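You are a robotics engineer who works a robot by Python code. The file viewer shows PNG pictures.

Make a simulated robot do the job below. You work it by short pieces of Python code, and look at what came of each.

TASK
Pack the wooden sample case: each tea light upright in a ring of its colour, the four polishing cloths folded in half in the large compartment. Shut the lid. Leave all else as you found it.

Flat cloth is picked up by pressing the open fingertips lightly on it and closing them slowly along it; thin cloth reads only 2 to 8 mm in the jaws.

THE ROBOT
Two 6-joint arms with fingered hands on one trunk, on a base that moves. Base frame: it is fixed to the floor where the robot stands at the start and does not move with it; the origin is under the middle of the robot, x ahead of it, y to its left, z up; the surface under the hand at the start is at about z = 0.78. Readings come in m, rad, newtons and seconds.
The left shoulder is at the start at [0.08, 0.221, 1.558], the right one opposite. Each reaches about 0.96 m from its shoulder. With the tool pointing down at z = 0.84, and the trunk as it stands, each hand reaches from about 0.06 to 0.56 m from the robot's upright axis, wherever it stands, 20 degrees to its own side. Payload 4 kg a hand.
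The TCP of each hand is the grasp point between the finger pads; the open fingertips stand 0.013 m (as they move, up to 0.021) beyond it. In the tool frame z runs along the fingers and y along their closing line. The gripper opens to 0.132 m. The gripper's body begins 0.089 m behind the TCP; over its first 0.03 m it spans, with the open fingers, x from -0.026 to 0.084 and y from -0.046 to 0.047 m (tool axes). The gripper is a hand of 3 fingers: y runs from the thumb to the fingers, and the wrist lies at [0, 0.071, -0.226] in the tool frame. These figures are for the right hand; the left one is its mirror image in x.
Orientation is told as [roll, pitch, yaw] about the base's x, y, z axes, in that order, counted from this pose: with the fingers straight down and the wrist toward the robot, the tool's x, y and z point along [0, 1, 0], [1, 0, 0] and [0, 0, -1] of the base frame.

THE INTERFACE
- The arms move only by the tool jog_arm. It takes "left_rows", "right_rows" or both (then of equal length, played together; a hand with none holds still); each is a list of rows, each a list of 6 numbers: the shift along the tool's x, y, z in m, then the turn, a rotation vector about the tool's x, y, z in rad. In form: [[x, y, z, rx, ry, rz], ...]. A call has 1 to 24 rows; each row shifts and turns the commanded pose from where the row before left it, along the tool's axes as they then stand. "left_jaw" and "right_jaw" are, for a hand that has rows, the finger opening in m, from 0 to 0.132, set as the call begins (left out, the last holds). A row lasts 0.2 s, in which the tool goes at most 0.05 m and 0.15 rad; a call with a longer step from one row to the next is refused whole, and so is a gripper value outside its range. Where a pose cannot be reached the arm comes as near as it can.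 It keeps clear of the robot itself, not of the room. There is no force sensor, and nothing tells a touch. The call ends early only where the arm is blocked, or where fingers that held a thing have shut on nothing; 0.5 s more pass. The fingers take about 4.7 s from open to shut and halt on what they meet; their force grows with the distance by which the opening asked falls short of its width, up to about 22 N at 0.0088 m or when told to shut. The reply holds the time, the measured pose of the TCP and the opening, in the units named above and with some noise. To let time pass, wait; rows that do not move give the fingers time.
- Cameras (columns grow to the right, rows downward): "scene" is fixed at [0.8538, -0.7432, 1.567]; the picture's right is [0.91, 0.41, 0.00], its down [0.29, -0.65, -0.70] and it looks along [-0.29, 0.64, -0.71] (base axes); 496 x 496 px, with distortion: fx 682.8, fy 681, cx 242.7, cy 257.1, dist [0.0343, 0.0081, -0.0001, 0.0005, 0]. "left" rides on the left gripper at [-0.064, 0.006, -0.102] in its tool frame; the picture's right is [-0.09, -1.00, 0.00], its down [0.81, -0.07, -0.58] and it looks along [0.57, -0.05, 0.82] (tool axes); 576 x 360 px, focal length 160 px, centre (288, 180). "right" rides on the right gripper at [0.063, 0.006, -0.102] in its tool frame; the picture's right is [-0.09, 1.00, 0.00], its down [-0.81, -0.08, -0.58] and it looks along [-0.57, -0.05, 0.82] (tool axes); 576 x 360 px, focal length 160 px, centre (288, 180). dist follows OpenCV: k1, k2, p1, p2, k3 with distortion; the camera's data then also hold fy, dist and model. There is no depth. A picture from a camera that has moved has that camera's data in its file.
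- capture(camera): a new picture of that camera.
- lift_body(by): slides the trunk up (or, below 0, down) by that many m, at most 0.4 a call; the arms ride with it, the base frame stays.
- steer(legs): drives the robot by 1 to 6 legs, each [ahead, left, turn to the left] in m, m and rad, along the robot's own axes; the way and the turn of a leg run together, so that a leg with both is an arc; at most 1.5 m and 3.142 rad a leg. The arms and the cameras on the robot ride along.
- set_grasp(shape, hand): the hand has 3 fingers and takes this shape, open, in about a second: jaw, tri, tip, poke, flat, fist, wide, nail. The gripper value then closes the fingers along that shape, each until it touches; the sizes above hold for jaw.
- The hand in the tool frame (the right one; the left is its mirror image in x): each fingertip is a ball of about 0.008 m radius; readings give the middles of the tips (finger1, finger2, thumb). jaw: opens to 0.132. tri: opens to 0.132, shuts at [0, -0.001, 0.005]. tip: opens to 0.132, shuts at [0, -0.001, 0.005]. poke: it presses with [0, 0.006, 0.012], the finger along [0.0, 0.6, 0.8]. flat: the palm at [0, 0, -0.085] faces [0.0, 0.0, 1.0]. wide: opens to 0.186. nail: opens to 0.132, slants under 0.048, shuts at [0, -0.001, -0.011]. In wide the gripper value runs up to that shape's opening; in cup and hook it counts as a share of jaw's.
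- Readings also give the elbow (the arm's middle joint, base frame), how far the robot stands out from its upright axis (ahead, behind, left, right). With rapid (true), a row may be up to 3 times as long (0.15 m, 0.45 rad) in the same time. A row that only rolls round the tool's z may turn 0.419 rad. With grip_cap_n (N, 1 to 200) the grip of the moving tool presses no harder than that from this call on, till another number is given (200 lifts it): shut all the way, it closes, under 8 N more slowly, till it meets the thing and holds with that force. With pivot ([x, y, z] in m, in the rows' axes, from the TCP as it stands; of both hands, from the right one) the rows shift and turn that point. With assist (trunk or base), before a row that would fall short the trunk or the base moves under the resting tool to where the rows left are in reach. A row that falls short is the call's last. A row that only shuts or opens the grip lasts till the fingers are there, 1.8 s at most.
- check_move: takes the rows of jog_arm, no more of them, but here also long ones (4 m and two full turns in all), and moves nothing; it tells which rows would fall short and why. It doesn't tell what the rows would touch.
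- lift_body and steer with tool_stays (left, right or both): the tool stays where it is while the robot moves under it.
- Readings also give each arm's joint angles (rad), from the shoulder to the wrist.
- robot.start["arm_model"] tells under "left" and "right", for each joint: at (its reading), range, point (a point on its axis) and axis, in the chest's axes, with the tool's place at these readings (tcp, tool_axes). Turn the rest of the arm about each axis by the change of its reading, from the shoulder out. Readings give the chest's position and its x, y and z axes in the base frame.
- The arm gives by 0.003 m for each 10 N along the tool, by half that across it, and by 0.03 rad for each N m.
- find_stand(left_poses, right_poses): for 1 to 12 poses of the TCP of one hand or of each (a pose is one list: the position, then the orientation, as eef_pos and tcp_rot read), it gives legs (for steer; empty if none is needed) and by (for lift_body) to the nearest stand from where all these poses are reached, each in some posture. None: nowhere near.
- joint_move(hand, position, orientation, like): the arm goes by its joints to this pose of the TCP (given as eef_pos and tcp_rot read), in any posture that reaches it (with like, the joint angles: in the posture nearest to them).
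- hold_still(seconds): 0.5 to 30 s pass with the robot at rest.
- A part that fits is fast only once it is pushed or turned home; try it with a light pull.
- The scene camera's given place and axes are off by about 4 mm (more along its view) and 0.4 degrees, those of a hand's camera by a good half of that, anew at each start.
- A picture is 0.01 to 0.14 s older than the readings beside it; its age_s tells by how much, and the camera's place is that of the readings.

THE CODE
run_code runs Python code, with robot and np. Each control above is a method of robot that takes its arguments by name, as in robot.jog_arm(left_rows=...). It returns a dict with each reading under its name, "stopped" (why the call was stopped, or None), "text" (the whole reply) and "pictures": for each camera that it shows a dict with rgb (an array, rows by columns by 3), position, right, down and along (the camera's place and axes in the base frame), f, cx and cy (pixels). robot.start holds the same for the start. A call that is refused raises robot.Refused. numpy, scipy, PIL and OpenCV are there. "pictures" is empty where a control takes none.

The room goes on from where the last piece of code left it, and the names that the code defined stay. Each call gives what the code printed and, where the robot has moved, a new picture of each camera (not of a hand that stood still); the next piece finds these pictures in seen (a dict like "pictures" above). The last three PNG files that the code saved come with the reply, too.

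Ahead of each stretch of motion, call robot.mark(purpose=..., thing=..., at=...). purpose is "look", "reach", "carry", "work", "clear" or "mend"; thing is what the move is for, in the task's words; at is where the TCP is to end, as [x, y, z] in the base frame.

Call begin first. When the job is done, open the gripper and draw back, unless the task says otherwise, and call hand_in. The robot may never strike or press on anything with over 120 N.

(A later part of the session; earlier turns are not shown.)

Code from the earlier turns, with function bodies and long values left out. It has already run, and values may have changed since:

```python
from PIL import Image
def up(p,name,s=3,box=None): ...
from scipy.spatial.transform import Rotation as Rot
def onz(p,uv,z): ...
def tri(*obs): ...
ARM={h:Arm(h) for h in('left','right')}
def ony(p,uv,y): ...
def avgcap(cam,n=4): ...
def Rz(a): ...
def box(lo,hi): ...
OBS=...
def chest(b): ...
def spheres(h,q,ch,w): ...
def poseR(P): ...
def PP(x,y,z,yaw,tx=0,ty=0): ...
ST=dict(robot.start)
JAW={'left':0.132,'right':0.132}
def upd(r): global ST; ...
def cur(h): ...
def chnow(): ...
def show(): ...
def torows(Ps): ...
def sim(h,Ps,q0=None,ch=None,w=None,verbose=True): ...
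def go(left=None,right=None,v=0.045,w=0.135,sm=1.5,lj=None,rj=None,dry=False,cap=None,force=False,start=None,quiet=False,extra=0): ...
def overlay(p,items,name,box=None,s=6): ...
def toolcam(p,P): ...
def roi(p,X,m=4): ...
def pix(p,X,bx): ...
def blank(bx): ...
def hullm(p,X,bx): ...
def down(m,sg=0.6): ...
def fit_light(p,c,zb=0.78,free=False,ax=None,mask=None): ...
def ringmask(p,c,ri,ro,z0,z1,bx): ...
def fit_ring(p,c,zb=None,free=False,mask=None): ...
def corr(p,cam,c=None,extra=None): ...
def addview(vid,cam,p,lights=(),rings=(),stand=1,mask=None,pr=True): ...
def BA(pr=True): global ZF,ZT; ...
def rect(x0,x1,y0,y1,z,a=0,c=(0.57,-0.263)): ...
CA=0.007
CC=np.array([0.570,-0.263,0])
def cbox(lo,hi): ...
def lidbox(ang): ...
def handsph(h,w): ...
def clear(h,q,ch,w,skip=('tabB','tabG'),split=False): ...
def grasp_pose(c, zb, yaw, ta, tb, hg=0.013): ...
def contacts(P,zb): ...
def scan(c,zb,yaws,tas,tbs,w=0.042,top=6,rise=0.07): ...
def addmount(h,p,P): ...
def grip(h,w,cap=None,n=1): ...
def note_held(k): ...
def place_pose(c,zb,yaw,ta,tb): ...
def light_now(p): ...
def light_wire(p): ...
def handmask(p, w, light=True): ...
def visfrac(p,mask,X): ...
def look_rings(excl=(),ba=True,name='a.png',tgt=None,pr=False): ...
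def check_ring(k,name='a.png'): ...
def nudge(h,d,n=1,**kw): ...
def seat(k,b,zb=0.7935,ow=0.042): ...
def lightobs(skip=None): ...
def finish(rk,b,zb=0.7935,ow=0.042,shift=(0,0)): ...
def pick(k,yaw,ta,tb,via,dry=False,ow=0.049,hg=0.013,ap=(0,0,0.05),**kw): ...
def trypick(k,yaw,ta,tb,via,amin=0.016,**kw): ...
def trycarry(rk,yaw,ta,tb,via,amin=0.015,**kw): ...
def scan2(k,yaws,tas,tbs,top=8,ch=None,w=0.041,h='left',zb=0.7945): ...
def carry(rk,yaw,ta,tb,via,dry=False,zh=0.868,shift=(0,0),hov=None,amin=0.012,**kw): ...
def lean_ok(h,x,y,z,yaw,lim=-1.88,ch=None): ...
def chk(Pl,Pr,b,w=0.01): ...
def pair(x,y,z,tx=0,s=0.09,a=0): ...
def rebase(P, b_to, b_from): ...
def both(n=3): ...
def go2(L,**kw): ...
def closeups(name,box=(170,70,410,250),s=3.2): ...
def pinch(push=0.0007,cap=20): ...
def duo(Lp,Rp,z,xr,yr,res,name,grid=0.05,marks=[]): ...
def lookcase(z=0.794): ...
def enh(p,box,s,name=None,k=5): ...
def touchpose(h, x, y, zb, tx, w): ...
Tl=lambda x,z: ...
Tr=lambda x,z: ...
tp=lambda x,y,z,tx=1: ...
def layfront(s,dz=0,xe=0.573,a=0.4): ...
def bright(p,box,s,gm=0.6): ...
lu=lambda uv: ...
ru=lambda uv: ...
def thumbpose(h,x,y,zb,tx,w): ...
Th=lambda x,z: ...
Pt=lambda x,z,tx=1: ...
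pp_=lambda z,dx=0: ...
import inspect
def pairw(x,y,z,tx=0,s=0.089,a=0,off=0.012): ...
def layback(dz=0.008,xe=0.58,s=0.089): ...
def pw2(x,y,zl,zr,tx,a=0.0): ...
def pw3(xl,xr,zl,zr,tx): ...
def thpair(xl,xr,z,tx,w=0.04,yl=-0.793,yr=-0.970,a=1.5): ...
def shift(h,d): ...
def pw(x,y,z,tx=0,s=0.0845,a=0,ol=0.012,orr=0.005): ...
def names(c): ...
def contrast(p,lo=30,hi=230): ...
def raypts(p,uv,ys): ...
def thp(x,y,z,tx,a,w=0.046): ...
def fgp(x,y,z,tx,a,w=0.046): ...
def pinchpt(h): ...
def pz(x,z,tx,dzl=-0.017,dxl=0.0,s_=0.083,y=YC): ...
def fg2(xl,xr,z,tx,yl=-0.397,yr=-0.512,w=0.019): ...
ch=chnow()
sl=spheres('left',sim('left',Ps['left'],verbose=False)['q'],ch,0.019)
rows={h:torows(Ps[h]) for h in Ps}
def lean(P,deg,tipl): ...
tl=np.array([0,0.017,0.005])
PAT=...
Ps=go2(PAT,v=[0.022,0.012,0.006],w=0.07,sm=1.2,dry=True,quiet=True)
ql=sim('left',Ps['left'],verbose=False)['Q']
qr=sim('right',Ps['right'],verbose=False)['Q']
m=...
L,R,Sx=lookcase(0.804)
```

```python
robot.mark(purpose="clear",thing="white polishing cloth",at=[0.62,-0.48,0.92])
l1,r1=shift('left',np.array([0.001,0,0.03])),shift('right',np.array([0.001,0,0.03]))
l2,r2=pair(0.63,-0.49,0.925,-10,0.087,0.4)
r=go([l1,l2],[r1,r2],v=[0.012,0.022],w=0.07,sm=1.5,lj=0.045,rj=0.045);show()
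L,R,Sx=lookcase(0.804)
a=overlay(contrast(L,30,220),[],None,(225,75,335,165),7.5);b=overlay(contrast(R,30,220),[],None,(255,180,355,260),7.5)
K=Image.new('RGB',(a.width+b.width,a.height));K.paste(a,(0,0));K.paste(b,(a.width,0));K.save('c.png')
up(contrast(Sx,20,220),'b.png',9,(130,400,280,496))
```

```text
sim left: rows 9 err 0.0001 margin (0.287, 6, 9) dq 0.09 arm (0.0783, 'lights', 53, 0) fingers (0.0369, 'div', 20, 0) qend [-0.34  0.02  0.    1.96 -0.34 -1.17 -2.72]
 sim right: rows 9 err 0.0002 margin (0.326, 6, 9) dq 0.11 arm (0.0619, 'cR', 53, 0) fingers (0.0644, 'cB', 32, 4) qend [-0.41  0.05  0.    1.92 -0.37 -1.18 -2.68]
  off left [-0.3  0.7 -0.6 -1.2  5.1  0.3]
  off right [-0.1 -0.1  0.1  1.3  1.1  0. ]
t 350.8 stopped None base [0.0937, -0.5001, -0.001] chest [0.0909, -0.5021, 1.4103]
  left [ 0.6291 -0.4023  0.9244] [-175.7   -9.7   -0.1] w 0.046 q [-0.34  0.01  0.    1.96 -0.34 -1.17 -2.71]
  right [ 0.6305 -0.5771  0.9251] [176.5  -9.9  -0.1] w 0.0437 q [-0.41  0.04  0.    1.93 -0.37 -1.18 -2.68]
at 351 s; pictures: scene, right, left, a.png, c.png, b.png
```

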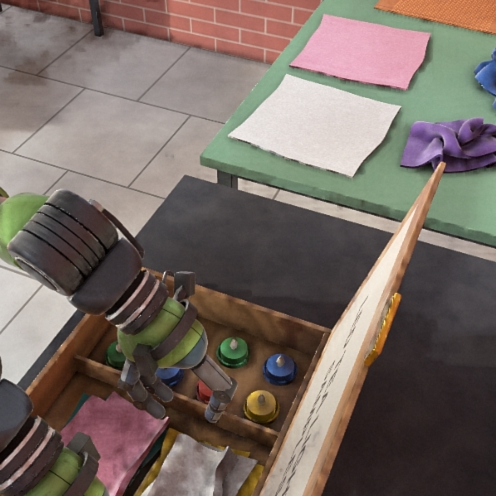

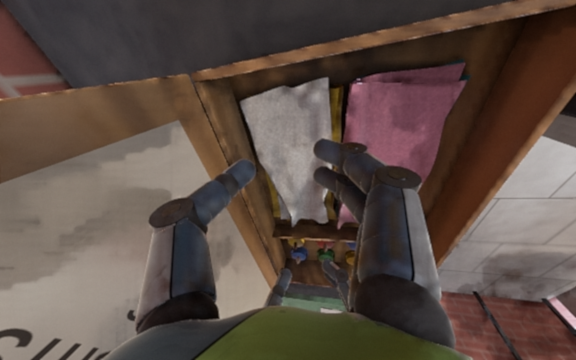

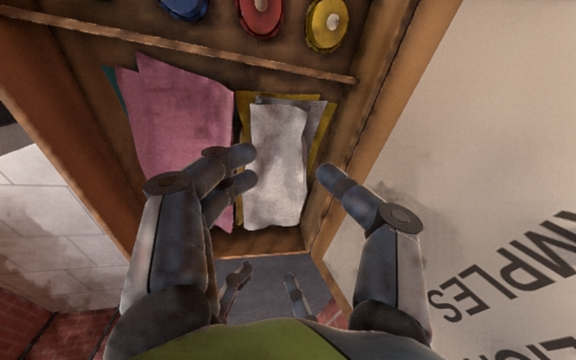

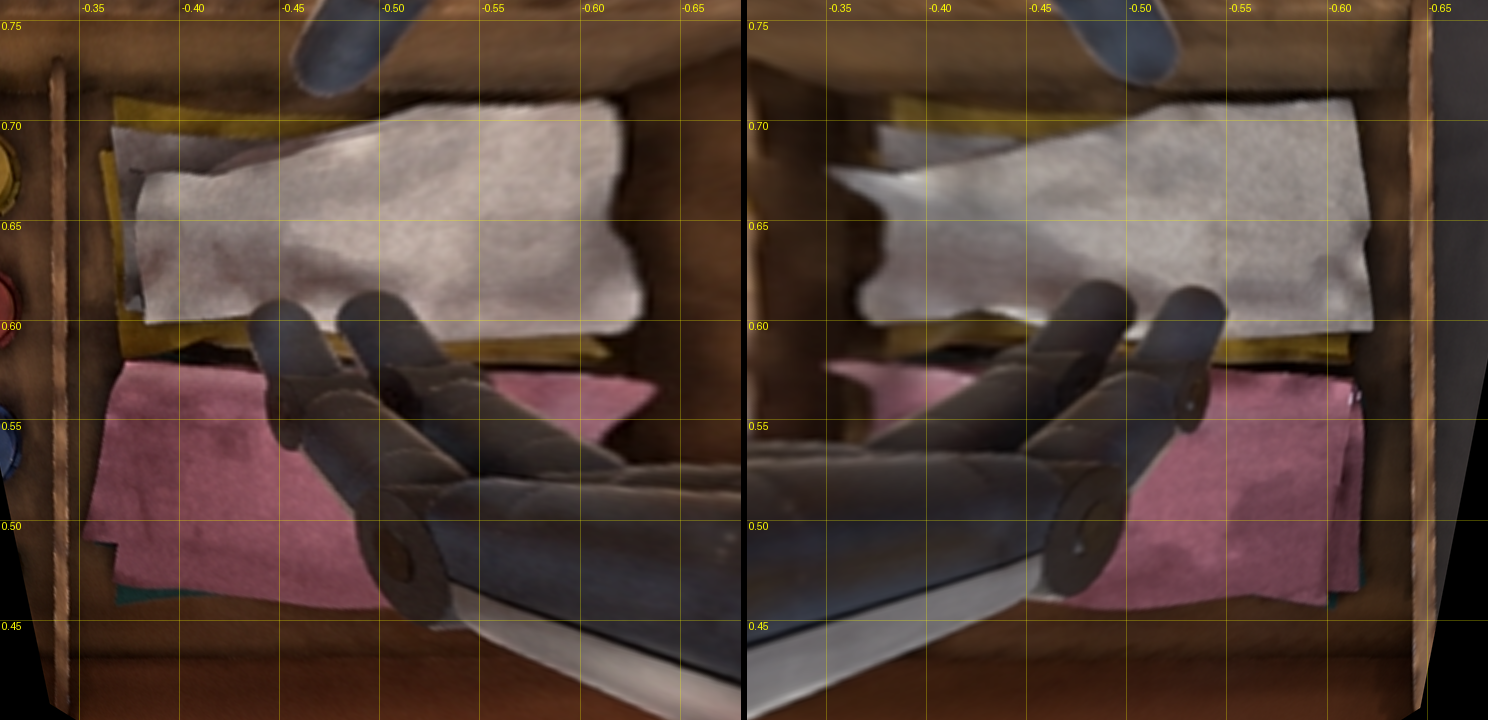

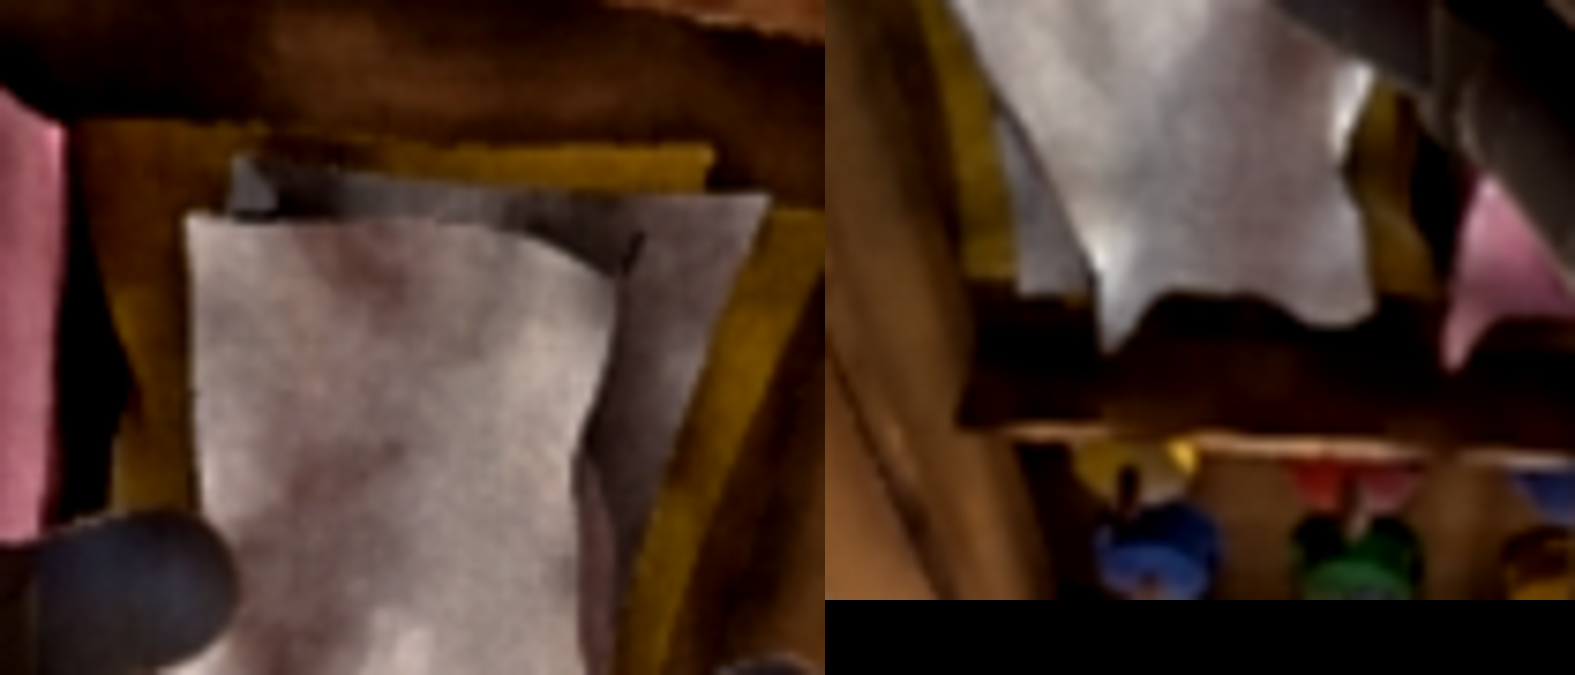

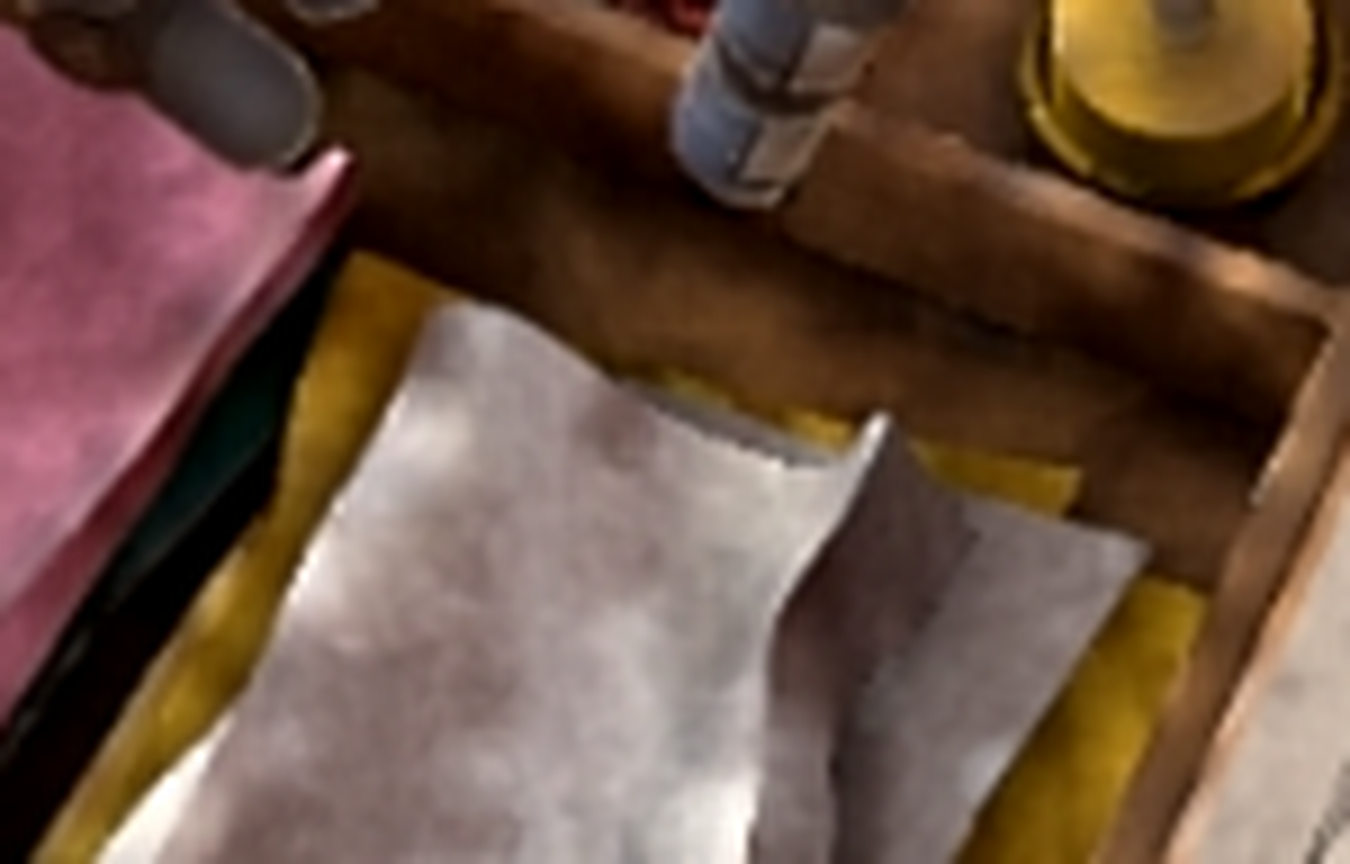

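```python
Sx=corr(avgcap('scene',6),'scene')
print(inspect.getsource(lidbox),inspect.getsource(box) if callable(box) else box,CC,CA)
for k,v in OBS.items(): print(k,[np.round(x,3).tolist() for x in v] if isinstance(v,(tuple,list)) else v)
up(Sx,'b.png',5,(300,140,470,400))
```

```text
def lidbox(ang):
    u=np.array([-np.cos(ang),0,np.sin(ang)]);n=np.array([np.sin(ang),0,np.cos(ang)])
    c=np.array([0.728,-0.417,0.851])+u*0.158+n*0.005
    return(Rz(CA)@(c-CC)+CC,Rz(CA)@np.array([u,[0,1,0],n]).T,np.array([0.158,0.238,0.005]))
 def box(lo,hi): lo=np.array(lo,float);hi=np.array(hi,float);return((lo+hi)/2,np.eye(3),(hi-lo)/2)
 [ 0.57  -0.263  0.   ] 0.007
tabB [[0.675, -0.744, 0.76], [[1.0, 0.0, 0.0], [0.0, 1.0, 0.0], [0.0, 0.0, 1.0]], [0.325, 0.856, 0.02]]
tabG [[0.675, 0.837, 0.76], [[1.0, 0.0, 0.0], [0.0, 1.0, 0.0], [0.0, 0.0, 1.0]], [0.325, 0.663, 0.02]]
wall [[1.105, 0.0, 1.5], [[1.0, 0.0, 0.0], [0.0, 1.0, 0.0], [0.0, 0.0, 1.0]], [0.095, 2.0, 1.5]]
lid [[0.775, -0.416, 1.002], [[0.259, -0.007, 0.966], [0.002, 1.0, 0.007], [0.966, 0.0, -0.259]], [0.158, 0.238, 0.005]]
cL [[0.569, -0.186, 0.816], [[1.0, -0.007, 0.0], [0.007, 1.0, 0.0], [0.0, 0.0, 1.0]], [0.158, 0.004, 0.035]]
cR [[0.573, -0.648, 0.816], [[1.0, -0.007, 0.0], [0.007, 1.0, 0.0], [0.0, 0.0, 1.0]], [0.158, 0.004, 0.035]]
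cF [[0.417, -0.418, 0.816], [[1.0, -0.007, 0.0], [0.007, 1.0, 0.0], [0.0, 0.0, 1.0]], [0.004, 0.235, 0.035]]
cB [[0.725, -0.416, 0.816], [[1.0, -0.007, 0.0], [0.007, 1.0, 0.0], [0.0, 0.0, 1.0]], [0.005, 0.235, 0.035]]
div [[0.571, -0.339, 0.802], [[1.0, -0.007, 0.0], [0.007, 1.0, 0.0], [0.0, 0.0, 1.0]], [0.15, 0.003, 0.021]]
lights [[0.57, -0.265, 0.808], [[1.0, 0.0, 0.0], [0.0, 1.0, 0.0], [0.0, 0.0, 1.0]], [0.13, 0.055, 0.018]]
at 351 s; pictures: b.png
```

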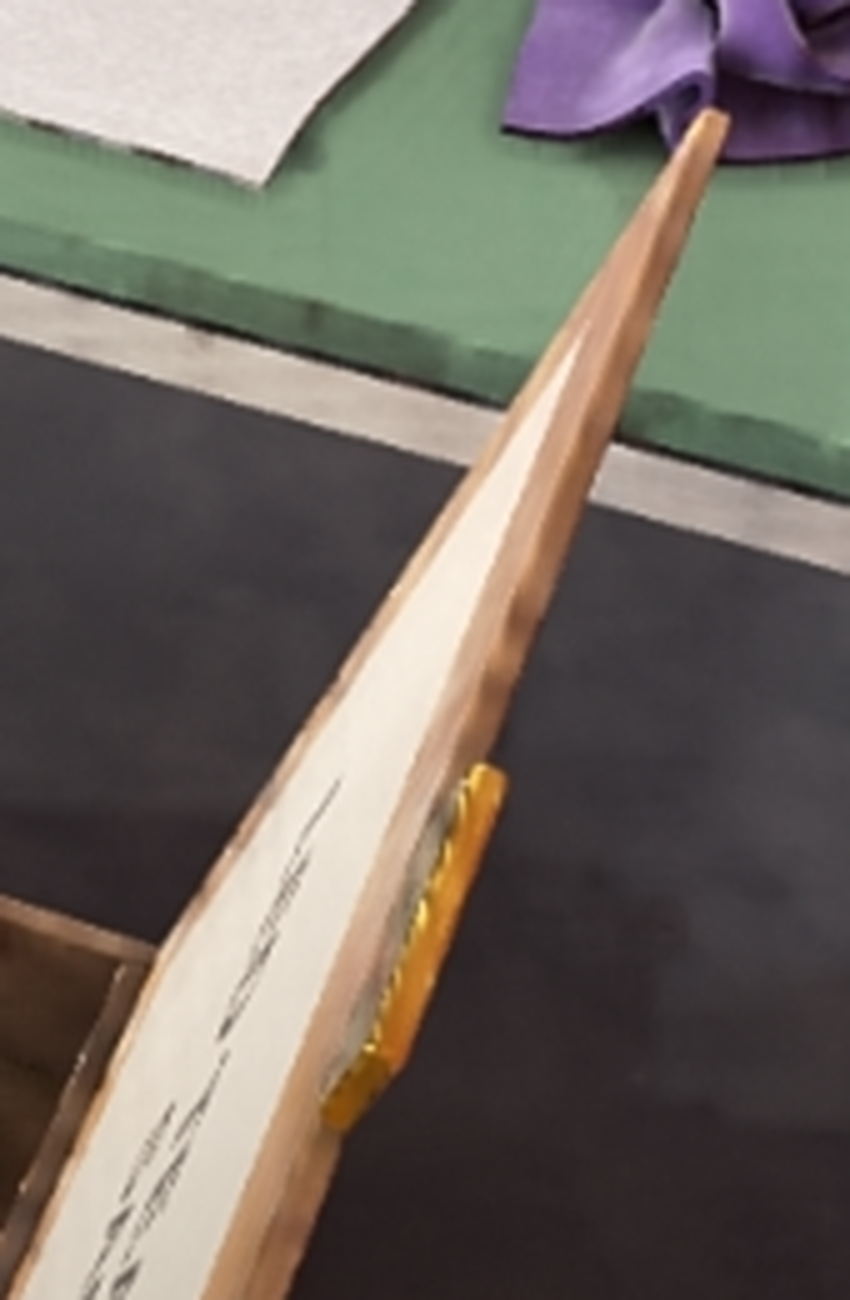

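```python
H=np.array([0.729,0,0.851])
def lidco(X,ang=np.radians(105)):
    X=Rz(-CA)@(np.array(X)-CC)+CC;d=X-np.array([0.728,0,0.851]);u=np.array([-np.cos(ang),0,np.sin(ang)]);n=np.array([np.sin(ang),0,np.cos(ang)])
    return np.round([d@u,X[1],d@n],4)
for nm,uv in dict(inner=(441.2,162),outer=(445.6,163.2)).items():
    for y in (-0.176,-0.18): print('top-left',nm,y,np.round(ony(Sx,uv,y),4),lidco(ony(Sx,uv,y)))
for hw in (0.035,0.04,0.045,0.05):
    yr,yl=-0.4155-hw,-0.4155+hw
    print(hw,'tip outer',lidco(ony(Sx,(381,354),yr)),lidco(ony(Sx,(401.2,294),yl)),'tip inner',lidco(ony(Sx,(374,348),yr)),lidco(ony(Sx,(395.6,293),yl)),'base',lidco(ony(Sx,(364,360),yr)),lidco(ony(Sx,(369,366),yr)))
up(Sx,'b.png',10,(345,280,425,380))
```

```text
top-left inner -0.176 [ 0.8095 -0.176   1.1554] [ 0.3152 -0.1777  0.0005]
top-left inner -0.18 [ 0.8098 -0.18    1.1583] [ 0.3181 -0.1817  0.    ]
top-left outer -0.176 [ 0.8138 -0.176   1.1552] [ 0.3162 -0.1777  0.0048]
top-left outer -0.18 [ 0.8141 -0.18    1.1582] [ 0.3191 -0.1817  0.0042]
0.035 tip outer [ 0.3492 -0.4523  0.0033] [ 0.3379 -0.3823  0.0043] tip inner [ 0.3515 -0.4522 -0.003 ] [ 0.336  -0.3822  0.0004] base [ 0.3339 -0.4522 -0.0034] [ 0.3304 -0.4522  0.002 ]
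0.04 tip outer [ 0.3556 -0.4573  0.002 ] [ 0.3326 -0.3772  0.0053] tip inner [ 0.3579 -0.4572 -0.0042] [ 0.3307 -0.3772  0.0014] base [ 0.3406 -0.4572 -0.0046] [ 0.3371 -0.4572  0.0007]
0.045 tip outer [ 0.362  -0.4623  0.0008] [ 0.3273 -0.3722  0.0064] tip inner [ 0.3642 -0.4622 -0.0053] [ 0.3253 -0.3722  0.0023] base [ 0.3472 -0.4622 -0.0057] [ 0.3438 -0.4622 -0.0005]
0.05 tip outer [ 0.3684 -0.4673 -0.0005] [ 0.3219 -0.3672  0.0074] tip inner [ 0.3706 -0.4672 -0.0065] [ 0.32   -0.3672  0.0033] base [ 0.3539 -0.4672 -0.0069] [ 0.3505 -0.4672 -0.0017]
at 351 s; pictures: b.png
```

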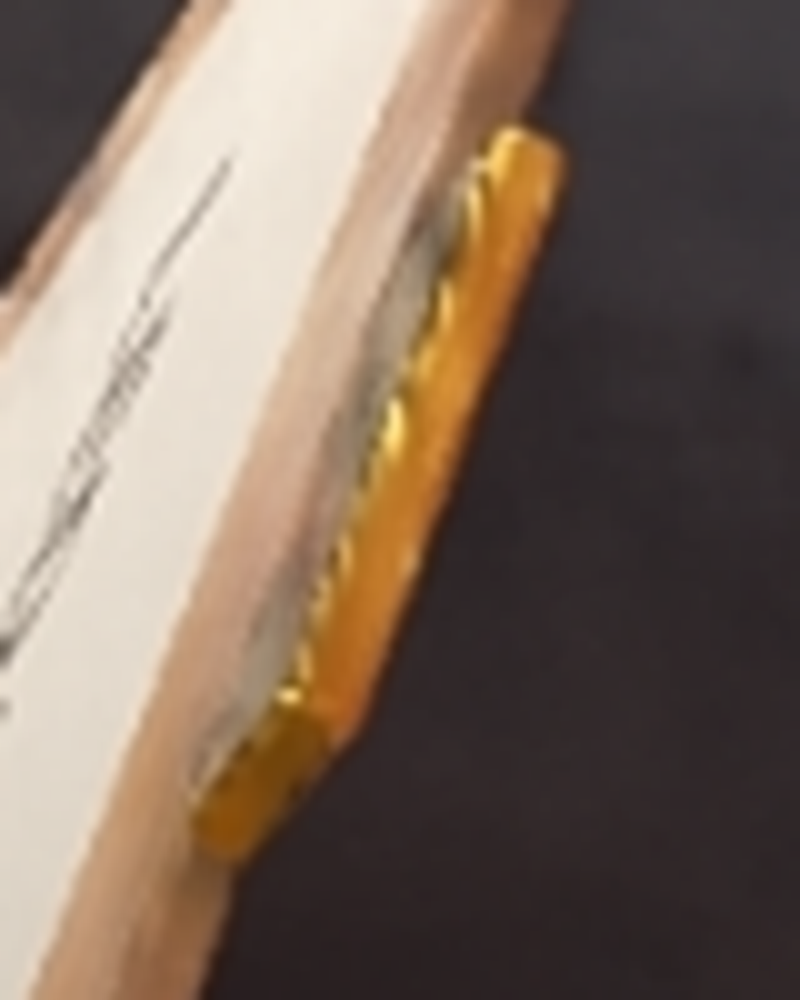

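```python
def lidpt(ang,r_,n_,y=-0.4155):
    a=np.radians(ang);u=np.array([-np.cos(a),0,np.sin(a)]);n=np.array([np.sin(a),0,np.cos(a)])
    X=np.array([0.728,y,0.851])+u*r_+n*n_;return Rz(CA)@(X-CC)+CC
def lidpose(ang,dl,r_,n_=-0.009,w=0.013,y=-0.4165):
    P=PP(0,0,0,-180+0.4,ang-90+dl,0);P[:3]=lidpt(ang,r_,n_,y)-poseR(P)@np.array([0,w/2+0.008,0.005]);return P
def arc(d0,d1,angs=np.arange(105,-0.1,-5)):
    return [lidpose(a,d1+(d0-d1)*a/105,0.331-0.006*a/105) for a in angs]
OB0=dict(OBS);OBS.pop('lid')
res=[]
for bx in (0.06,0.0,-0.05,-0.1):
  for by in (-0.50,-0.56):
    for cz in (1.41,1.50):
      for d0,d1 in ((-15,22),):
        ch=chest((bx,by,0,cz));A_=arc(d0,d1)
        q0=np.array([-0.35,0.5,0,2.0,-0.3,-1.6,-2.85])
        o=sim('left',[A_[0]]*3+A_,q0=q0,ch=ch,w=0.013,verbose=False)
        Q=o['Q'][3:];m=np.minimum(Q-ARM['left'].rng[:,0],ARM['left'].rng[:,1]-Q);m[:,2]=9
        print(bx,by,cz,'err',round(o['err'],4),'margins',m.min(0).round(2),'dq',np.abs(np.diff(Q,axis=0)).max().round(2),'arm',o['arm'],'f',o['fing'],Q[0].round(2),Q[-1].round(2))
OBS['lid']=OB0['lid']
```

```text
0.06 -0.5 1.41 err 0.0002 margins [0.48 0.52 9.   0.02 0.93 0.36 0.03] dq 0.23 arm 0.0891 f 0.0069 [-0.22  0.96  0.    1.25 -0.14 -1.52 -2.96] [-1.39 -0.51  0.    1.62 -1.93 -1.56 -1.07]
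0.06 -0.5 1.5 err 0.0002 margins [0.48 0.56 9.   0.2  0.94 0.36 0.07] dq 0.24 arm 0.0892 f 0.007 [-0.22  0.84  0.    1.2  -0.15 -1.36 -2.94] [-1.39 -0.34  0.    1.18 -1.92 -1.65 -0.82]
0.06 -0.56 1.41 err 0.029 margins [0.61 0.37 9.   0.   0.87 0.35 0.  ] dq 0.33 arm 0.0891 f 0.0069 [-0.12  0.93  0.    1.3  -0.08 -1.54 -3.  ] [-1.26 -0.63  0.    1.67 -2.   -1.48 -0.96]
0.06 -0.56 1.5 err 0.0072 margins [0.61 0.43 9.   0.14 0.86 0.42 0.  ] dq 0.35 arm 0.0892 f 0.007 [-0.12  0.81  0.    1.26 -0.09 -1.38 -3.  ] [-1.26 -0.46  0.    1.24 -2.   -1.59 -0.73]
0.0 -0.5 1.41 err 0.0002 margins [0.85 0.6  9.   0.14 0.75 0.47 0.04] dq 0.29 arm 0.0891 f 0.007 [-0.2   1.15  0.    0.84 -0.14 -1.31 -2.95] [-1.02 -0.46  0.    1.59 -2.11 -1.25 -0.95]
0.0 -0.5 1.5 err 0.0002 margins [0.85 0.66 9.   0.32 0.69 0.61 0.07] dq 0.31 arm 0.0892 f 0.007 [-0.2   1.05  0.    0.78 -0.14 -1.15 -2.92] [-1.02 -0.29  0.    1.15 -2.17 -1.4  -0.71]
0.0 -0.56 1.41 err 0.0125 margins [1.12 0.49 9.   0.08 0.55 0.46 0.  ] dq 0.38 arm 0.0891 f 0.007 [-0.11  1.11  0.    0.92 -0.08 -1.35 -3.  ] [-0.75 -0.56  0.    1.64 -2.32 -1.08 -0.74]
0.0 -0.56 1.5 err 0.0063 margins [1.12 0.56 9.   0.26 0.47 0.66 0.  ] dq 0.41 arm 0.0892 f 0.007 [-0.11  1.01  0.    0.86 -0.08 -1.18 -3.  ] [-0.75 -0.39  0.    1.21 -2.39 -1.27 -0.54]
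-0.05 -0.5 1.41 err 0.0134 margins [1.07 0.69 9.   0.25 0.62 0.57 0.04] dq 0.32 arm 0.0891 f 0.007 [-0.19  1.3   0.    0.53 -0.13 -1.14 -2.94] [-0.8  -0.38  0.    1.55 -2.24 -1.06 -0.85]
-0.05 -0.5 1.5 err 0.022 margins [1.07 0.75 9.   0.4  0.53 0.75 0.08] dq 0.35 arm 0.0892 f 0.007 [-0.19  1.22  0.    0.43 -0.14 -0.97 -2.92] [-0.8  -0.22  0.    1.1  -2.34 -1.25 -0.61]
-0.05 -0.56 1.41 err 1.1405 margins [1.34 0.25 9.   0.   0.   0.   0.  ] dq 2.93 arm 0.0891 f 0.007 [-0.1   1.49  0.    0.12 -0.09 -0.92 -3.  ] [-0.53 -0.47  0.    1.6   0.65  0.91  2.53]
-0.05 -0.56 1.5 err 0.0134 margins [1.34 0.66 9.   0.38 0.28 0.75 0.  ] dq 0.45 arm 0.0892 f 0.007 [-0.1   1.18  0.    0.53 -0.08 -1.   -3.  ] [-0.53 -0.31  0.    1.16 -2.58 -1.14 -0.43]
-0.1 -0.5 1.41 err 0.0622 margins [1.22 0.8  9.   0.37 0.51 0.68 0.05] dq 0.36 arm 0.0891 f 0.007 [-0.17  1.35  0.    0.43 -0.11 -1.08 -2.96] [-0.64 -0.29  0.    1.48 -2.35 -0.94 -0.76]
-0.1 -0.5 1.5 err 0.0687 margins [1.22 0.85 9.   0.4  0.4  0.84 0.06] dq 0.4 arm 0.0892 f 0.007 [-0.17  1.23  0.    0.43 -0.11 -0.96 -2.95] [-0.64 -0.13  0.    1.01 -2.47 -1.16 -0.53]
-0.1 -0.56 1.41 err 0.0545 margins [1.47 0.72 9.   0.31 0.26 0.67 0.  ] dq 0.51 arm 0.0891 f 0.007 [-0.1   1.35  0.    0.43 -0.07 -1.07 -3.  ] [-0.4  -0.37  0.    1.54 -2.6  -0.82 -0.52]
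-0.1 -0.56 1.5 err 0.0608 margins [1.47 0.78 9.   0.4  0.16 0.85 0.  ] dq 0.54 arm 0.0892 f 0.007 [-0.1   1.23  0.    0.43 -0.07 -0.96 -3.  ] [-0.4  -0.2   0.    1.08 -2.7  -1.07 -0.35]
at 351 s; pictures: none, as the robot has not moved
```

```python
def rowsT(T0,Ts):
    out=[]
    for T in Ts:
        out.append(list(T0[1].T@(T[0]-T0[0]))+list(Rot.from_matrix(T0[1].T@T[1]).as_rotvec()));T0=T
    return [[float(x) for x in r_] for r_ in out]
def lidT(ang,dl,r_,tw=0,n_=-0.009,w=0.013,y=-0.4165):
    P=PP(0,0,0,-180+0.4,ang-90+dl,0);a=np.radians(ang);n=np.array([np.sin(a),0,np.cos(a)])
    Rm=Rot.from_rotvec(-n*np.radians(tw)).as_matrix()@poseR(P)
    return lidpt(ang,r_,n_,y)-Rm@np.array([0,w/2+0.008,0.005]),Rm
def arcT(d0,d1,t0,t1,angs): return [lidT(a,d1+(d0-d1)*a/105,0.332-0.007*a/105,t1+(t0-t1)*a/105) for a in angs]
print((lidT(0,22,0.332,20)[0]+lidT(0,22,0.332,20)[1]@np.array([0,0.071,-0.226])).round(3))
angs=np.arange(105,-0.1,-5.25)
cT={h:(cur(h)[:3],poseR(cur(h))) for h in('left','right')}
b0=np.array(ST['robot x, y, heading'])
for bx,by,t1 in [(0.0,-0.47,0),(0.0,-0.47,20),(-0.03,-0.47,0),(-0.03,-0.47,15),(0.03,-0.47,20)]:
    d=np.array([b0[0]-bx,b0[1]-by,0]);Ts=[(p+d,Rm) for p,Rm in arcT(-14,22,0,t1,angs)]
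    Pm=PP(0.68,-0.41,1.15,-178,-8,0);Ts=[(Pm[:3],poseR(Pm))]+Ts
    Pr=PP(0.50,-0.78,1.0,150,-10,0)
    t=robot.check_move(left_rows=rowsT(cT['left'],Ts),right_rows=rowsT(cT['right'],[(Pr[:3],poseR(Pr))]*len(Ts)))['text']
    print(bx,by,t1,t[:420].replace('\n',' | '));print()
```

```text
[ 0.176 -0.338  0.876]
0.0 -0.47 0 every row is in reach | left fingertips at the last pose, as now bent (base frame): [[0.486, -0.437, 0.826], [0.486, -0.461, 0.826], [0.508, -0.448, 0.884]] | right fingertips at the last pose, as now bent (base frame): [[0.469, -0.775, 0.988], [0.481, -0.754, 0.99], [0.527, -0.795, 1.001]]

0.0 -0.47 20 every row is in reach | left fingertips at the last pose, as now bent (base frame): [[0.49, -0.436, 0.826], [0.482, -0.458, 0.826], [0.507, -0.454, 0.884]] | right fingertips at the last pose, as now bent (base frame): [[0.469, -0.775, 0.988], [0.481, -0.754, 0.99], [0.527, -0.795, 1.001]]

-0.03 -0.47 0 every row is in reach | left fingertips at the last pose, as now bent (base frame): [[0.516, -0.437, 0.826], [0.516, -0.461, 0.826], [0.538, -0.448, 0.884]] | right fingertips at the last pose, as now bent (base frame): [[0.469, -0.775, 0.988], [0.481, -0.754, 0.99], [0.527, -0.795, 1.001]]

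-0.03 -0.47 15 every row is in reach | left fingertips at the last pose, as now bent (base frame): [[0.519, -0.436, 0.826], [0.513, -0.459, 0.826], [0.538, -0.453, 0.884]] | right fingertips at the last pose, as now bent (base frame): [[0.469, -0.775, 0.988], [0.481, -0.754, 0.99], [0.527, -0.795, 1.001]]

0.03 -0.47 20 every row is in reach | left fingertips at the last pose, as now bent (base frame): [[0.46, -0.436, 0.826], [0.452, -0.458, 0.826], [0.477, -0.454, 0.884]] | right fingertips at the last pose, as now bent (base frame): [[0.469, -0.775, 0.988], [0.481, -0.754, 0.99], [0.527, -0.795, 1.001]]
at 351 s; pictures: scene
```

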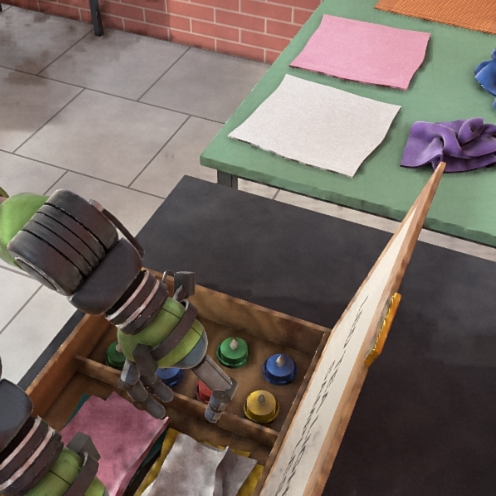

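```python
L,R=both(6);Sx=corr(avgcap('scene',4),'scene')
print('apex end',tri((Sx,(227.8,445.8)),(L,(307,111.7))),'FL',tri((Sx,(238.5,459)),(L,(310.7,106))),'NL',tri((Sx,(257.5,460.5)),(L,(327.3,101))))
for uv in [(216.5,467),(215,478),(214,490)]: print(uv,[np.round(onz(Sx,uv,z),3) for z in (0.812,0.82)])
for uv in [(305,127),(302,136),(302.5,150)]: print(uv,[np.round(onz(L,uv,z),3) for z in (0.812,0.82)])
def fgl(x,z,tx,w,y=-0.396):
    P=pair(0.7,-0.5,0.8,tx,0.09,0.4)[0].copy();P[:3]=np.array([x,y,z])-poseR(P)@np.array([0,(w/2+0.0075),0.005]);return P
for tx in (-14,-18,-22):
    Ps=go([fgl(0.645,0.85,tx,0.022),fgl(0.65,0.8122,tx,0.022)],v=0.015,lj=0.022,dry=True);P=Ps['left'][-1];print((P[:3]+poseR(P)@np.array([0,-0.02,0.004])).round(4))
```

```text
apex end (array([ 0.6661, -0.3785,  0.8248]), [0.0002, 0.0002]) FL (array([ 0.6786, -0.376 ,  0.7974]), [0.0001, 0.0001]) NL (array([ 0.7006, -0.3671,  0.7956]), [0.0002, 0.0002])
(216.5, 467) [array([ 0.662, -0.403,  0.812]), array([ 0.664, -0.407,  0.82 ])]
(215, 478) [array([ 0.667, -0.416,  0.812]), array([ 0.669, -0.42 ,  0.82 ])]
(214, 490) [array([ 0.672, -0.43 ,  0.812]), array([ 0.674, -0.433,  0.82 ])]
(305, 127) [array([ 0.672, -0.4  ,  0.812]), array([ 0.67 , -0.398,  0.82 ])]
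(302, 136) [array([ 0.671, -0.413,  0.812]), array([ 0.669, -0.41 ,  0.82 ])]
(302.5, 150) [array([ 0.677, -0.434,  0.812]), array([ 0.674, -0.431,  0.82 ])]
 sim left: rows 9 err 0.0001 margin (0.286, 6, 1) dq 0.06 arm (0.0605, 'lid', 48, 9) fingers (0.0177, 'cB', 39, 9) qend [-0.3   0.03  0.    1.62 -0.42 -0.79 -2.59]
[ 0.687  -0.3931  0.8225]
 sim left: rows 9 err 0.0001 margin (0.289, 6, 1) dq 0.07 arm (0.0688, 'lid', 48, 9) fingers (0.0216, 'cB', 39, 9) qend [-0.31 -0.01  0.    1.64 -0.5  -0.71 -2.52]
[ 0.6862 -0.3931  0.825 ]
 sim left: rows 9 err 0.0001 margin (0.291, 6, 1) dq 0.09 arm (0.077, 'lid', 48, 9) fingers (0.025, 'cB', 36, 9) qend [-0.33 -0.04  0.    1.65 -0.59 -0.64 -2.43]
[ 0.6852 -0.3931  0.8275]
at 351 s; pictures: none, as the robot has not moved
```

```python
robot.mark(purpose="mend",thing="white polishing cloth",at=[0.666,-0.396,0.818])
r=go([fgl(0.643,0.85,-9,0.024),fgl(0.647,0.828,-9,0.024),fgl(0.647,0.8108,-9,0.024)],v=[0.02,0.012,0.007],w=0.06,sm=1,lj=0.024);show()
r=upd(robot.jog_arm(left_rows=[[0.]*6]*5,left_jaw=0.0,grip_cap_n=8));JAW['left']=0.004;show();print(ST['left_fingertips'])
L,R=both(3);Sx=corr(avgcap('scene',2),'scene')
a=overlay(contrast(L,30,220),[],None,(220,95,350,205),6);b=overlay(contrast(R,30,220),[],None,(245,180,355,270),7)
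K=Image.new('RGB',(a.width+b.width,a.height));K.paste(a,(0,0));K.paste(b,(a.width,0));K.save('a.png')
up(contrast(Sx,20,220),'b.png',8,(130,400,290,496))
```

```text
sim left: rows 10 err 0.0002 margin (0.285, 6, 1) dq 0.06 arm (0.0515, 'lid', 48, 10) fingers (0.0134, 'cB', 40, 10) qend [-0.29  0.07  0.    1.59 -0.35 -0.87 -2.65]
  off left [ 1.5 -0.6  0.8  8.  -7.2 -2.9]
t 353.2 stopped None base [0.0937, -0.5001, -0.001] chest [0.0911, -0.502, 1.4103]
  left [ 0.6669 -0.3951  0.8196] [-175.1   -9.4   -0.2] w 0.0247 q [-0.3   0.07  0.    1.59 -0.37 -0.87 -2.63]
  right [ 0.6306 -0.5768  0.9248] [176.5  -9.8  -0.1] w 0.0437 q [-0.41  0.04  0.    1.93 -0.37 -1.18 -2.67]
t 355.7 stopped None base [0.0937, -0.5001, -0.001] chest [0.0911, -0.502, 1.4103]
  left [ 0.6663 -0.3946  0.8191] [-175.3   -9.3   -0.2] w 0.0 q [-0.29  0.06  0.    1.59 -0.37 -0.87 -2.63]
  right [ 0.6306 -0.5768  0.9248] [176.5  -9.8  -0.1] w 0.0437 q [-0.41  0.04  0.    1.93 -0.37 -1.18 -2.67]
[[-0.0118, 0.0059, 0.0064], [0.0125, 0.0055, 0.0069], [0.0, -0.0066, 0.0056]]
at 356 s; pictures: scene, left, a.png, b.png
```

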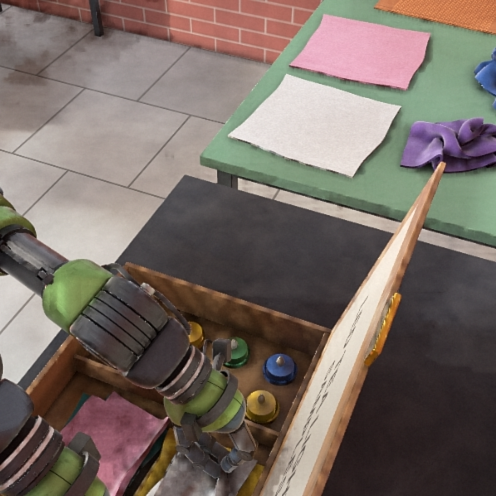

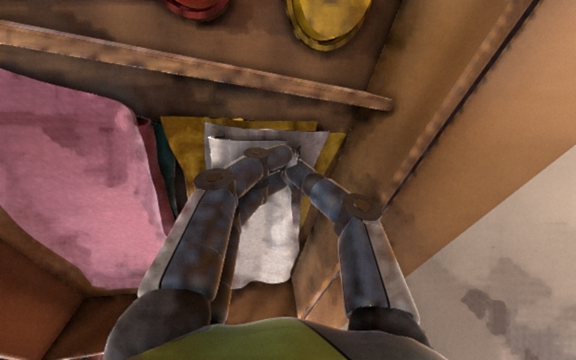

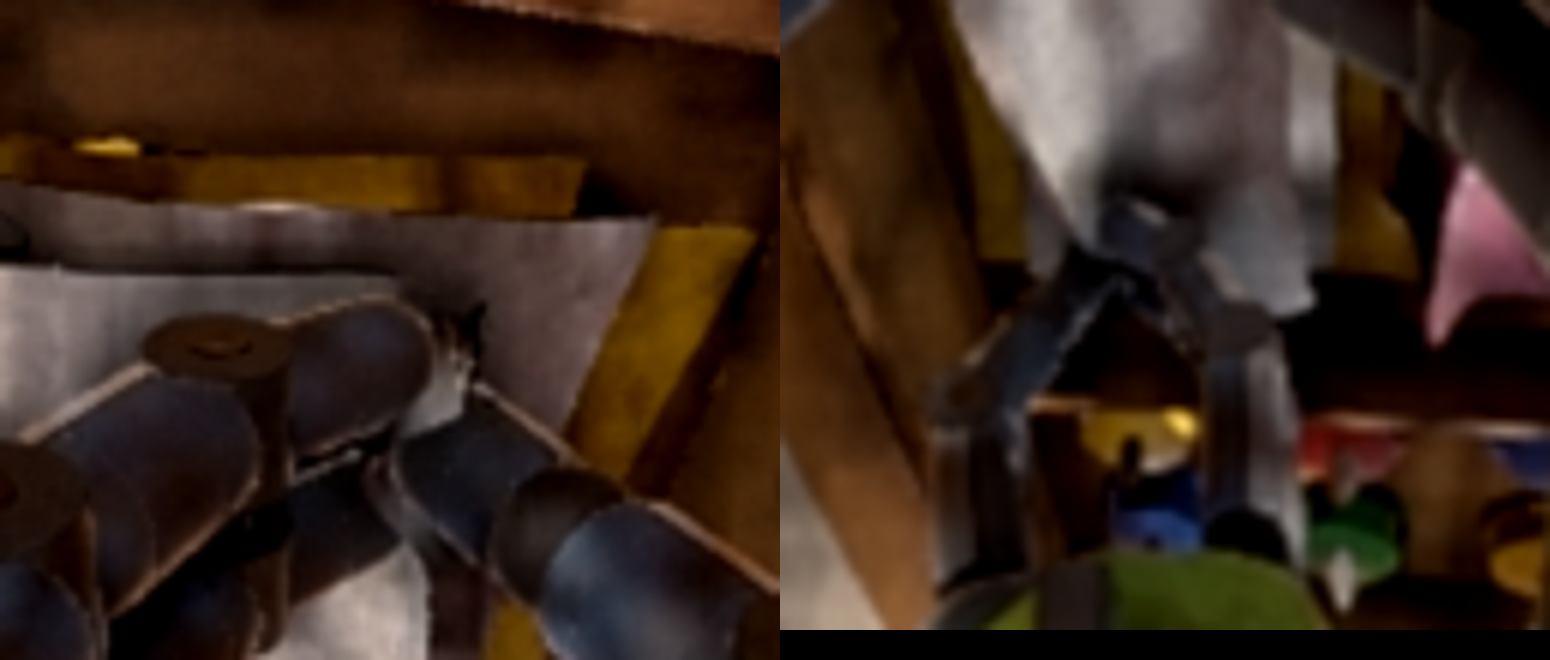

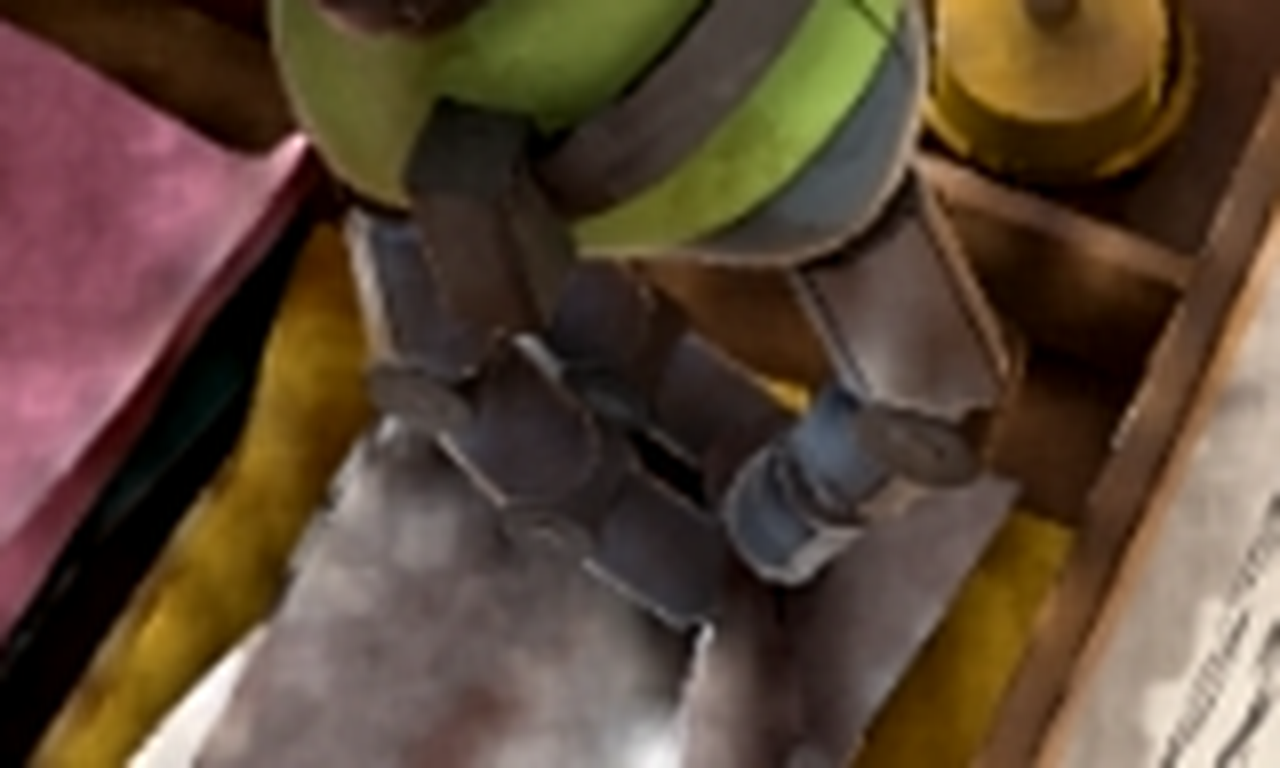

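```python
show()
print(OBS.keys())
```

```text
t 355.7 stopped None base [0.0937, -0.5001, -0.001] chest [0.0911, -0.502, 1.4103]
  left [ 0.6663 -0.3946  0.8191] [-175.3   -9.3   -0.2] w 0.0 q [-0.29  0.06  0.    1.59 -0.37 -0.87 -2.63]
  right [ 0.6306 -0.5768  0.9248] [176.5  -9.8  -0.1] w 0.0437 q [-0.41  0.04  0.    1.93 -0.37 -1.18 -2.67]
dict_keys(['tabB', 'tabG', 'wall', 'cL', 'cR', 'cF', 'cB', 'div', 'lights', 'lid'])
at 356 s; pictures: none, as the robot has not moved
```

```python
robot.mark(purpose="work",thing="white polishing cloth",at=[0.660,-0.396,0.852])
r=go(left=[PP(0.664,-0.395,0.835,-175.5,-20,0),PP(0.660,-0.396,0.852,-175.6,-33,0)],v=0.014,w=0.07)
show()
L,R,Sx=lookcase(0.804)
from PIL import Image
Image.fromarray(L['rgb'].astype(np.uint8)).resize((1152,720),Image.LANCZOS).save('c.png')
```

```text
sim left: rows 8 err 0.0001 margin (0.375, 6, 1) dq 0.11 arm (0.0513, 'lid', 48, 0) fingers (0.0175, 'cB', 41, 0) qend [-0.36 -0.13  0.    1.73 -0.89 -0.53 -2.15]
  off left [-0.1 -0.3  0.1 -0.7  1.6  6.1]
t 357.9 stopped None base [0.0937, -0.5001, -0.001] chest [0.091, -0.502, 1.4103]
  left [ 0.6599 -0.3963  0.8521] [-175.6  -32.9    0.3] w 0.0 q [-0.36 -0.14  0.    1.73 -0.89 -0.52 -2.14]
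  right [ 0.6305 -0.5768  0.9248] [176.5  -9.8  -0.1] w 0.0437 q [-0.41  0.04  0.    1.93 -0.37 -1.18 -2.67]
at 358 s; pictures: scene, left, a.png, b.png, c.png
```

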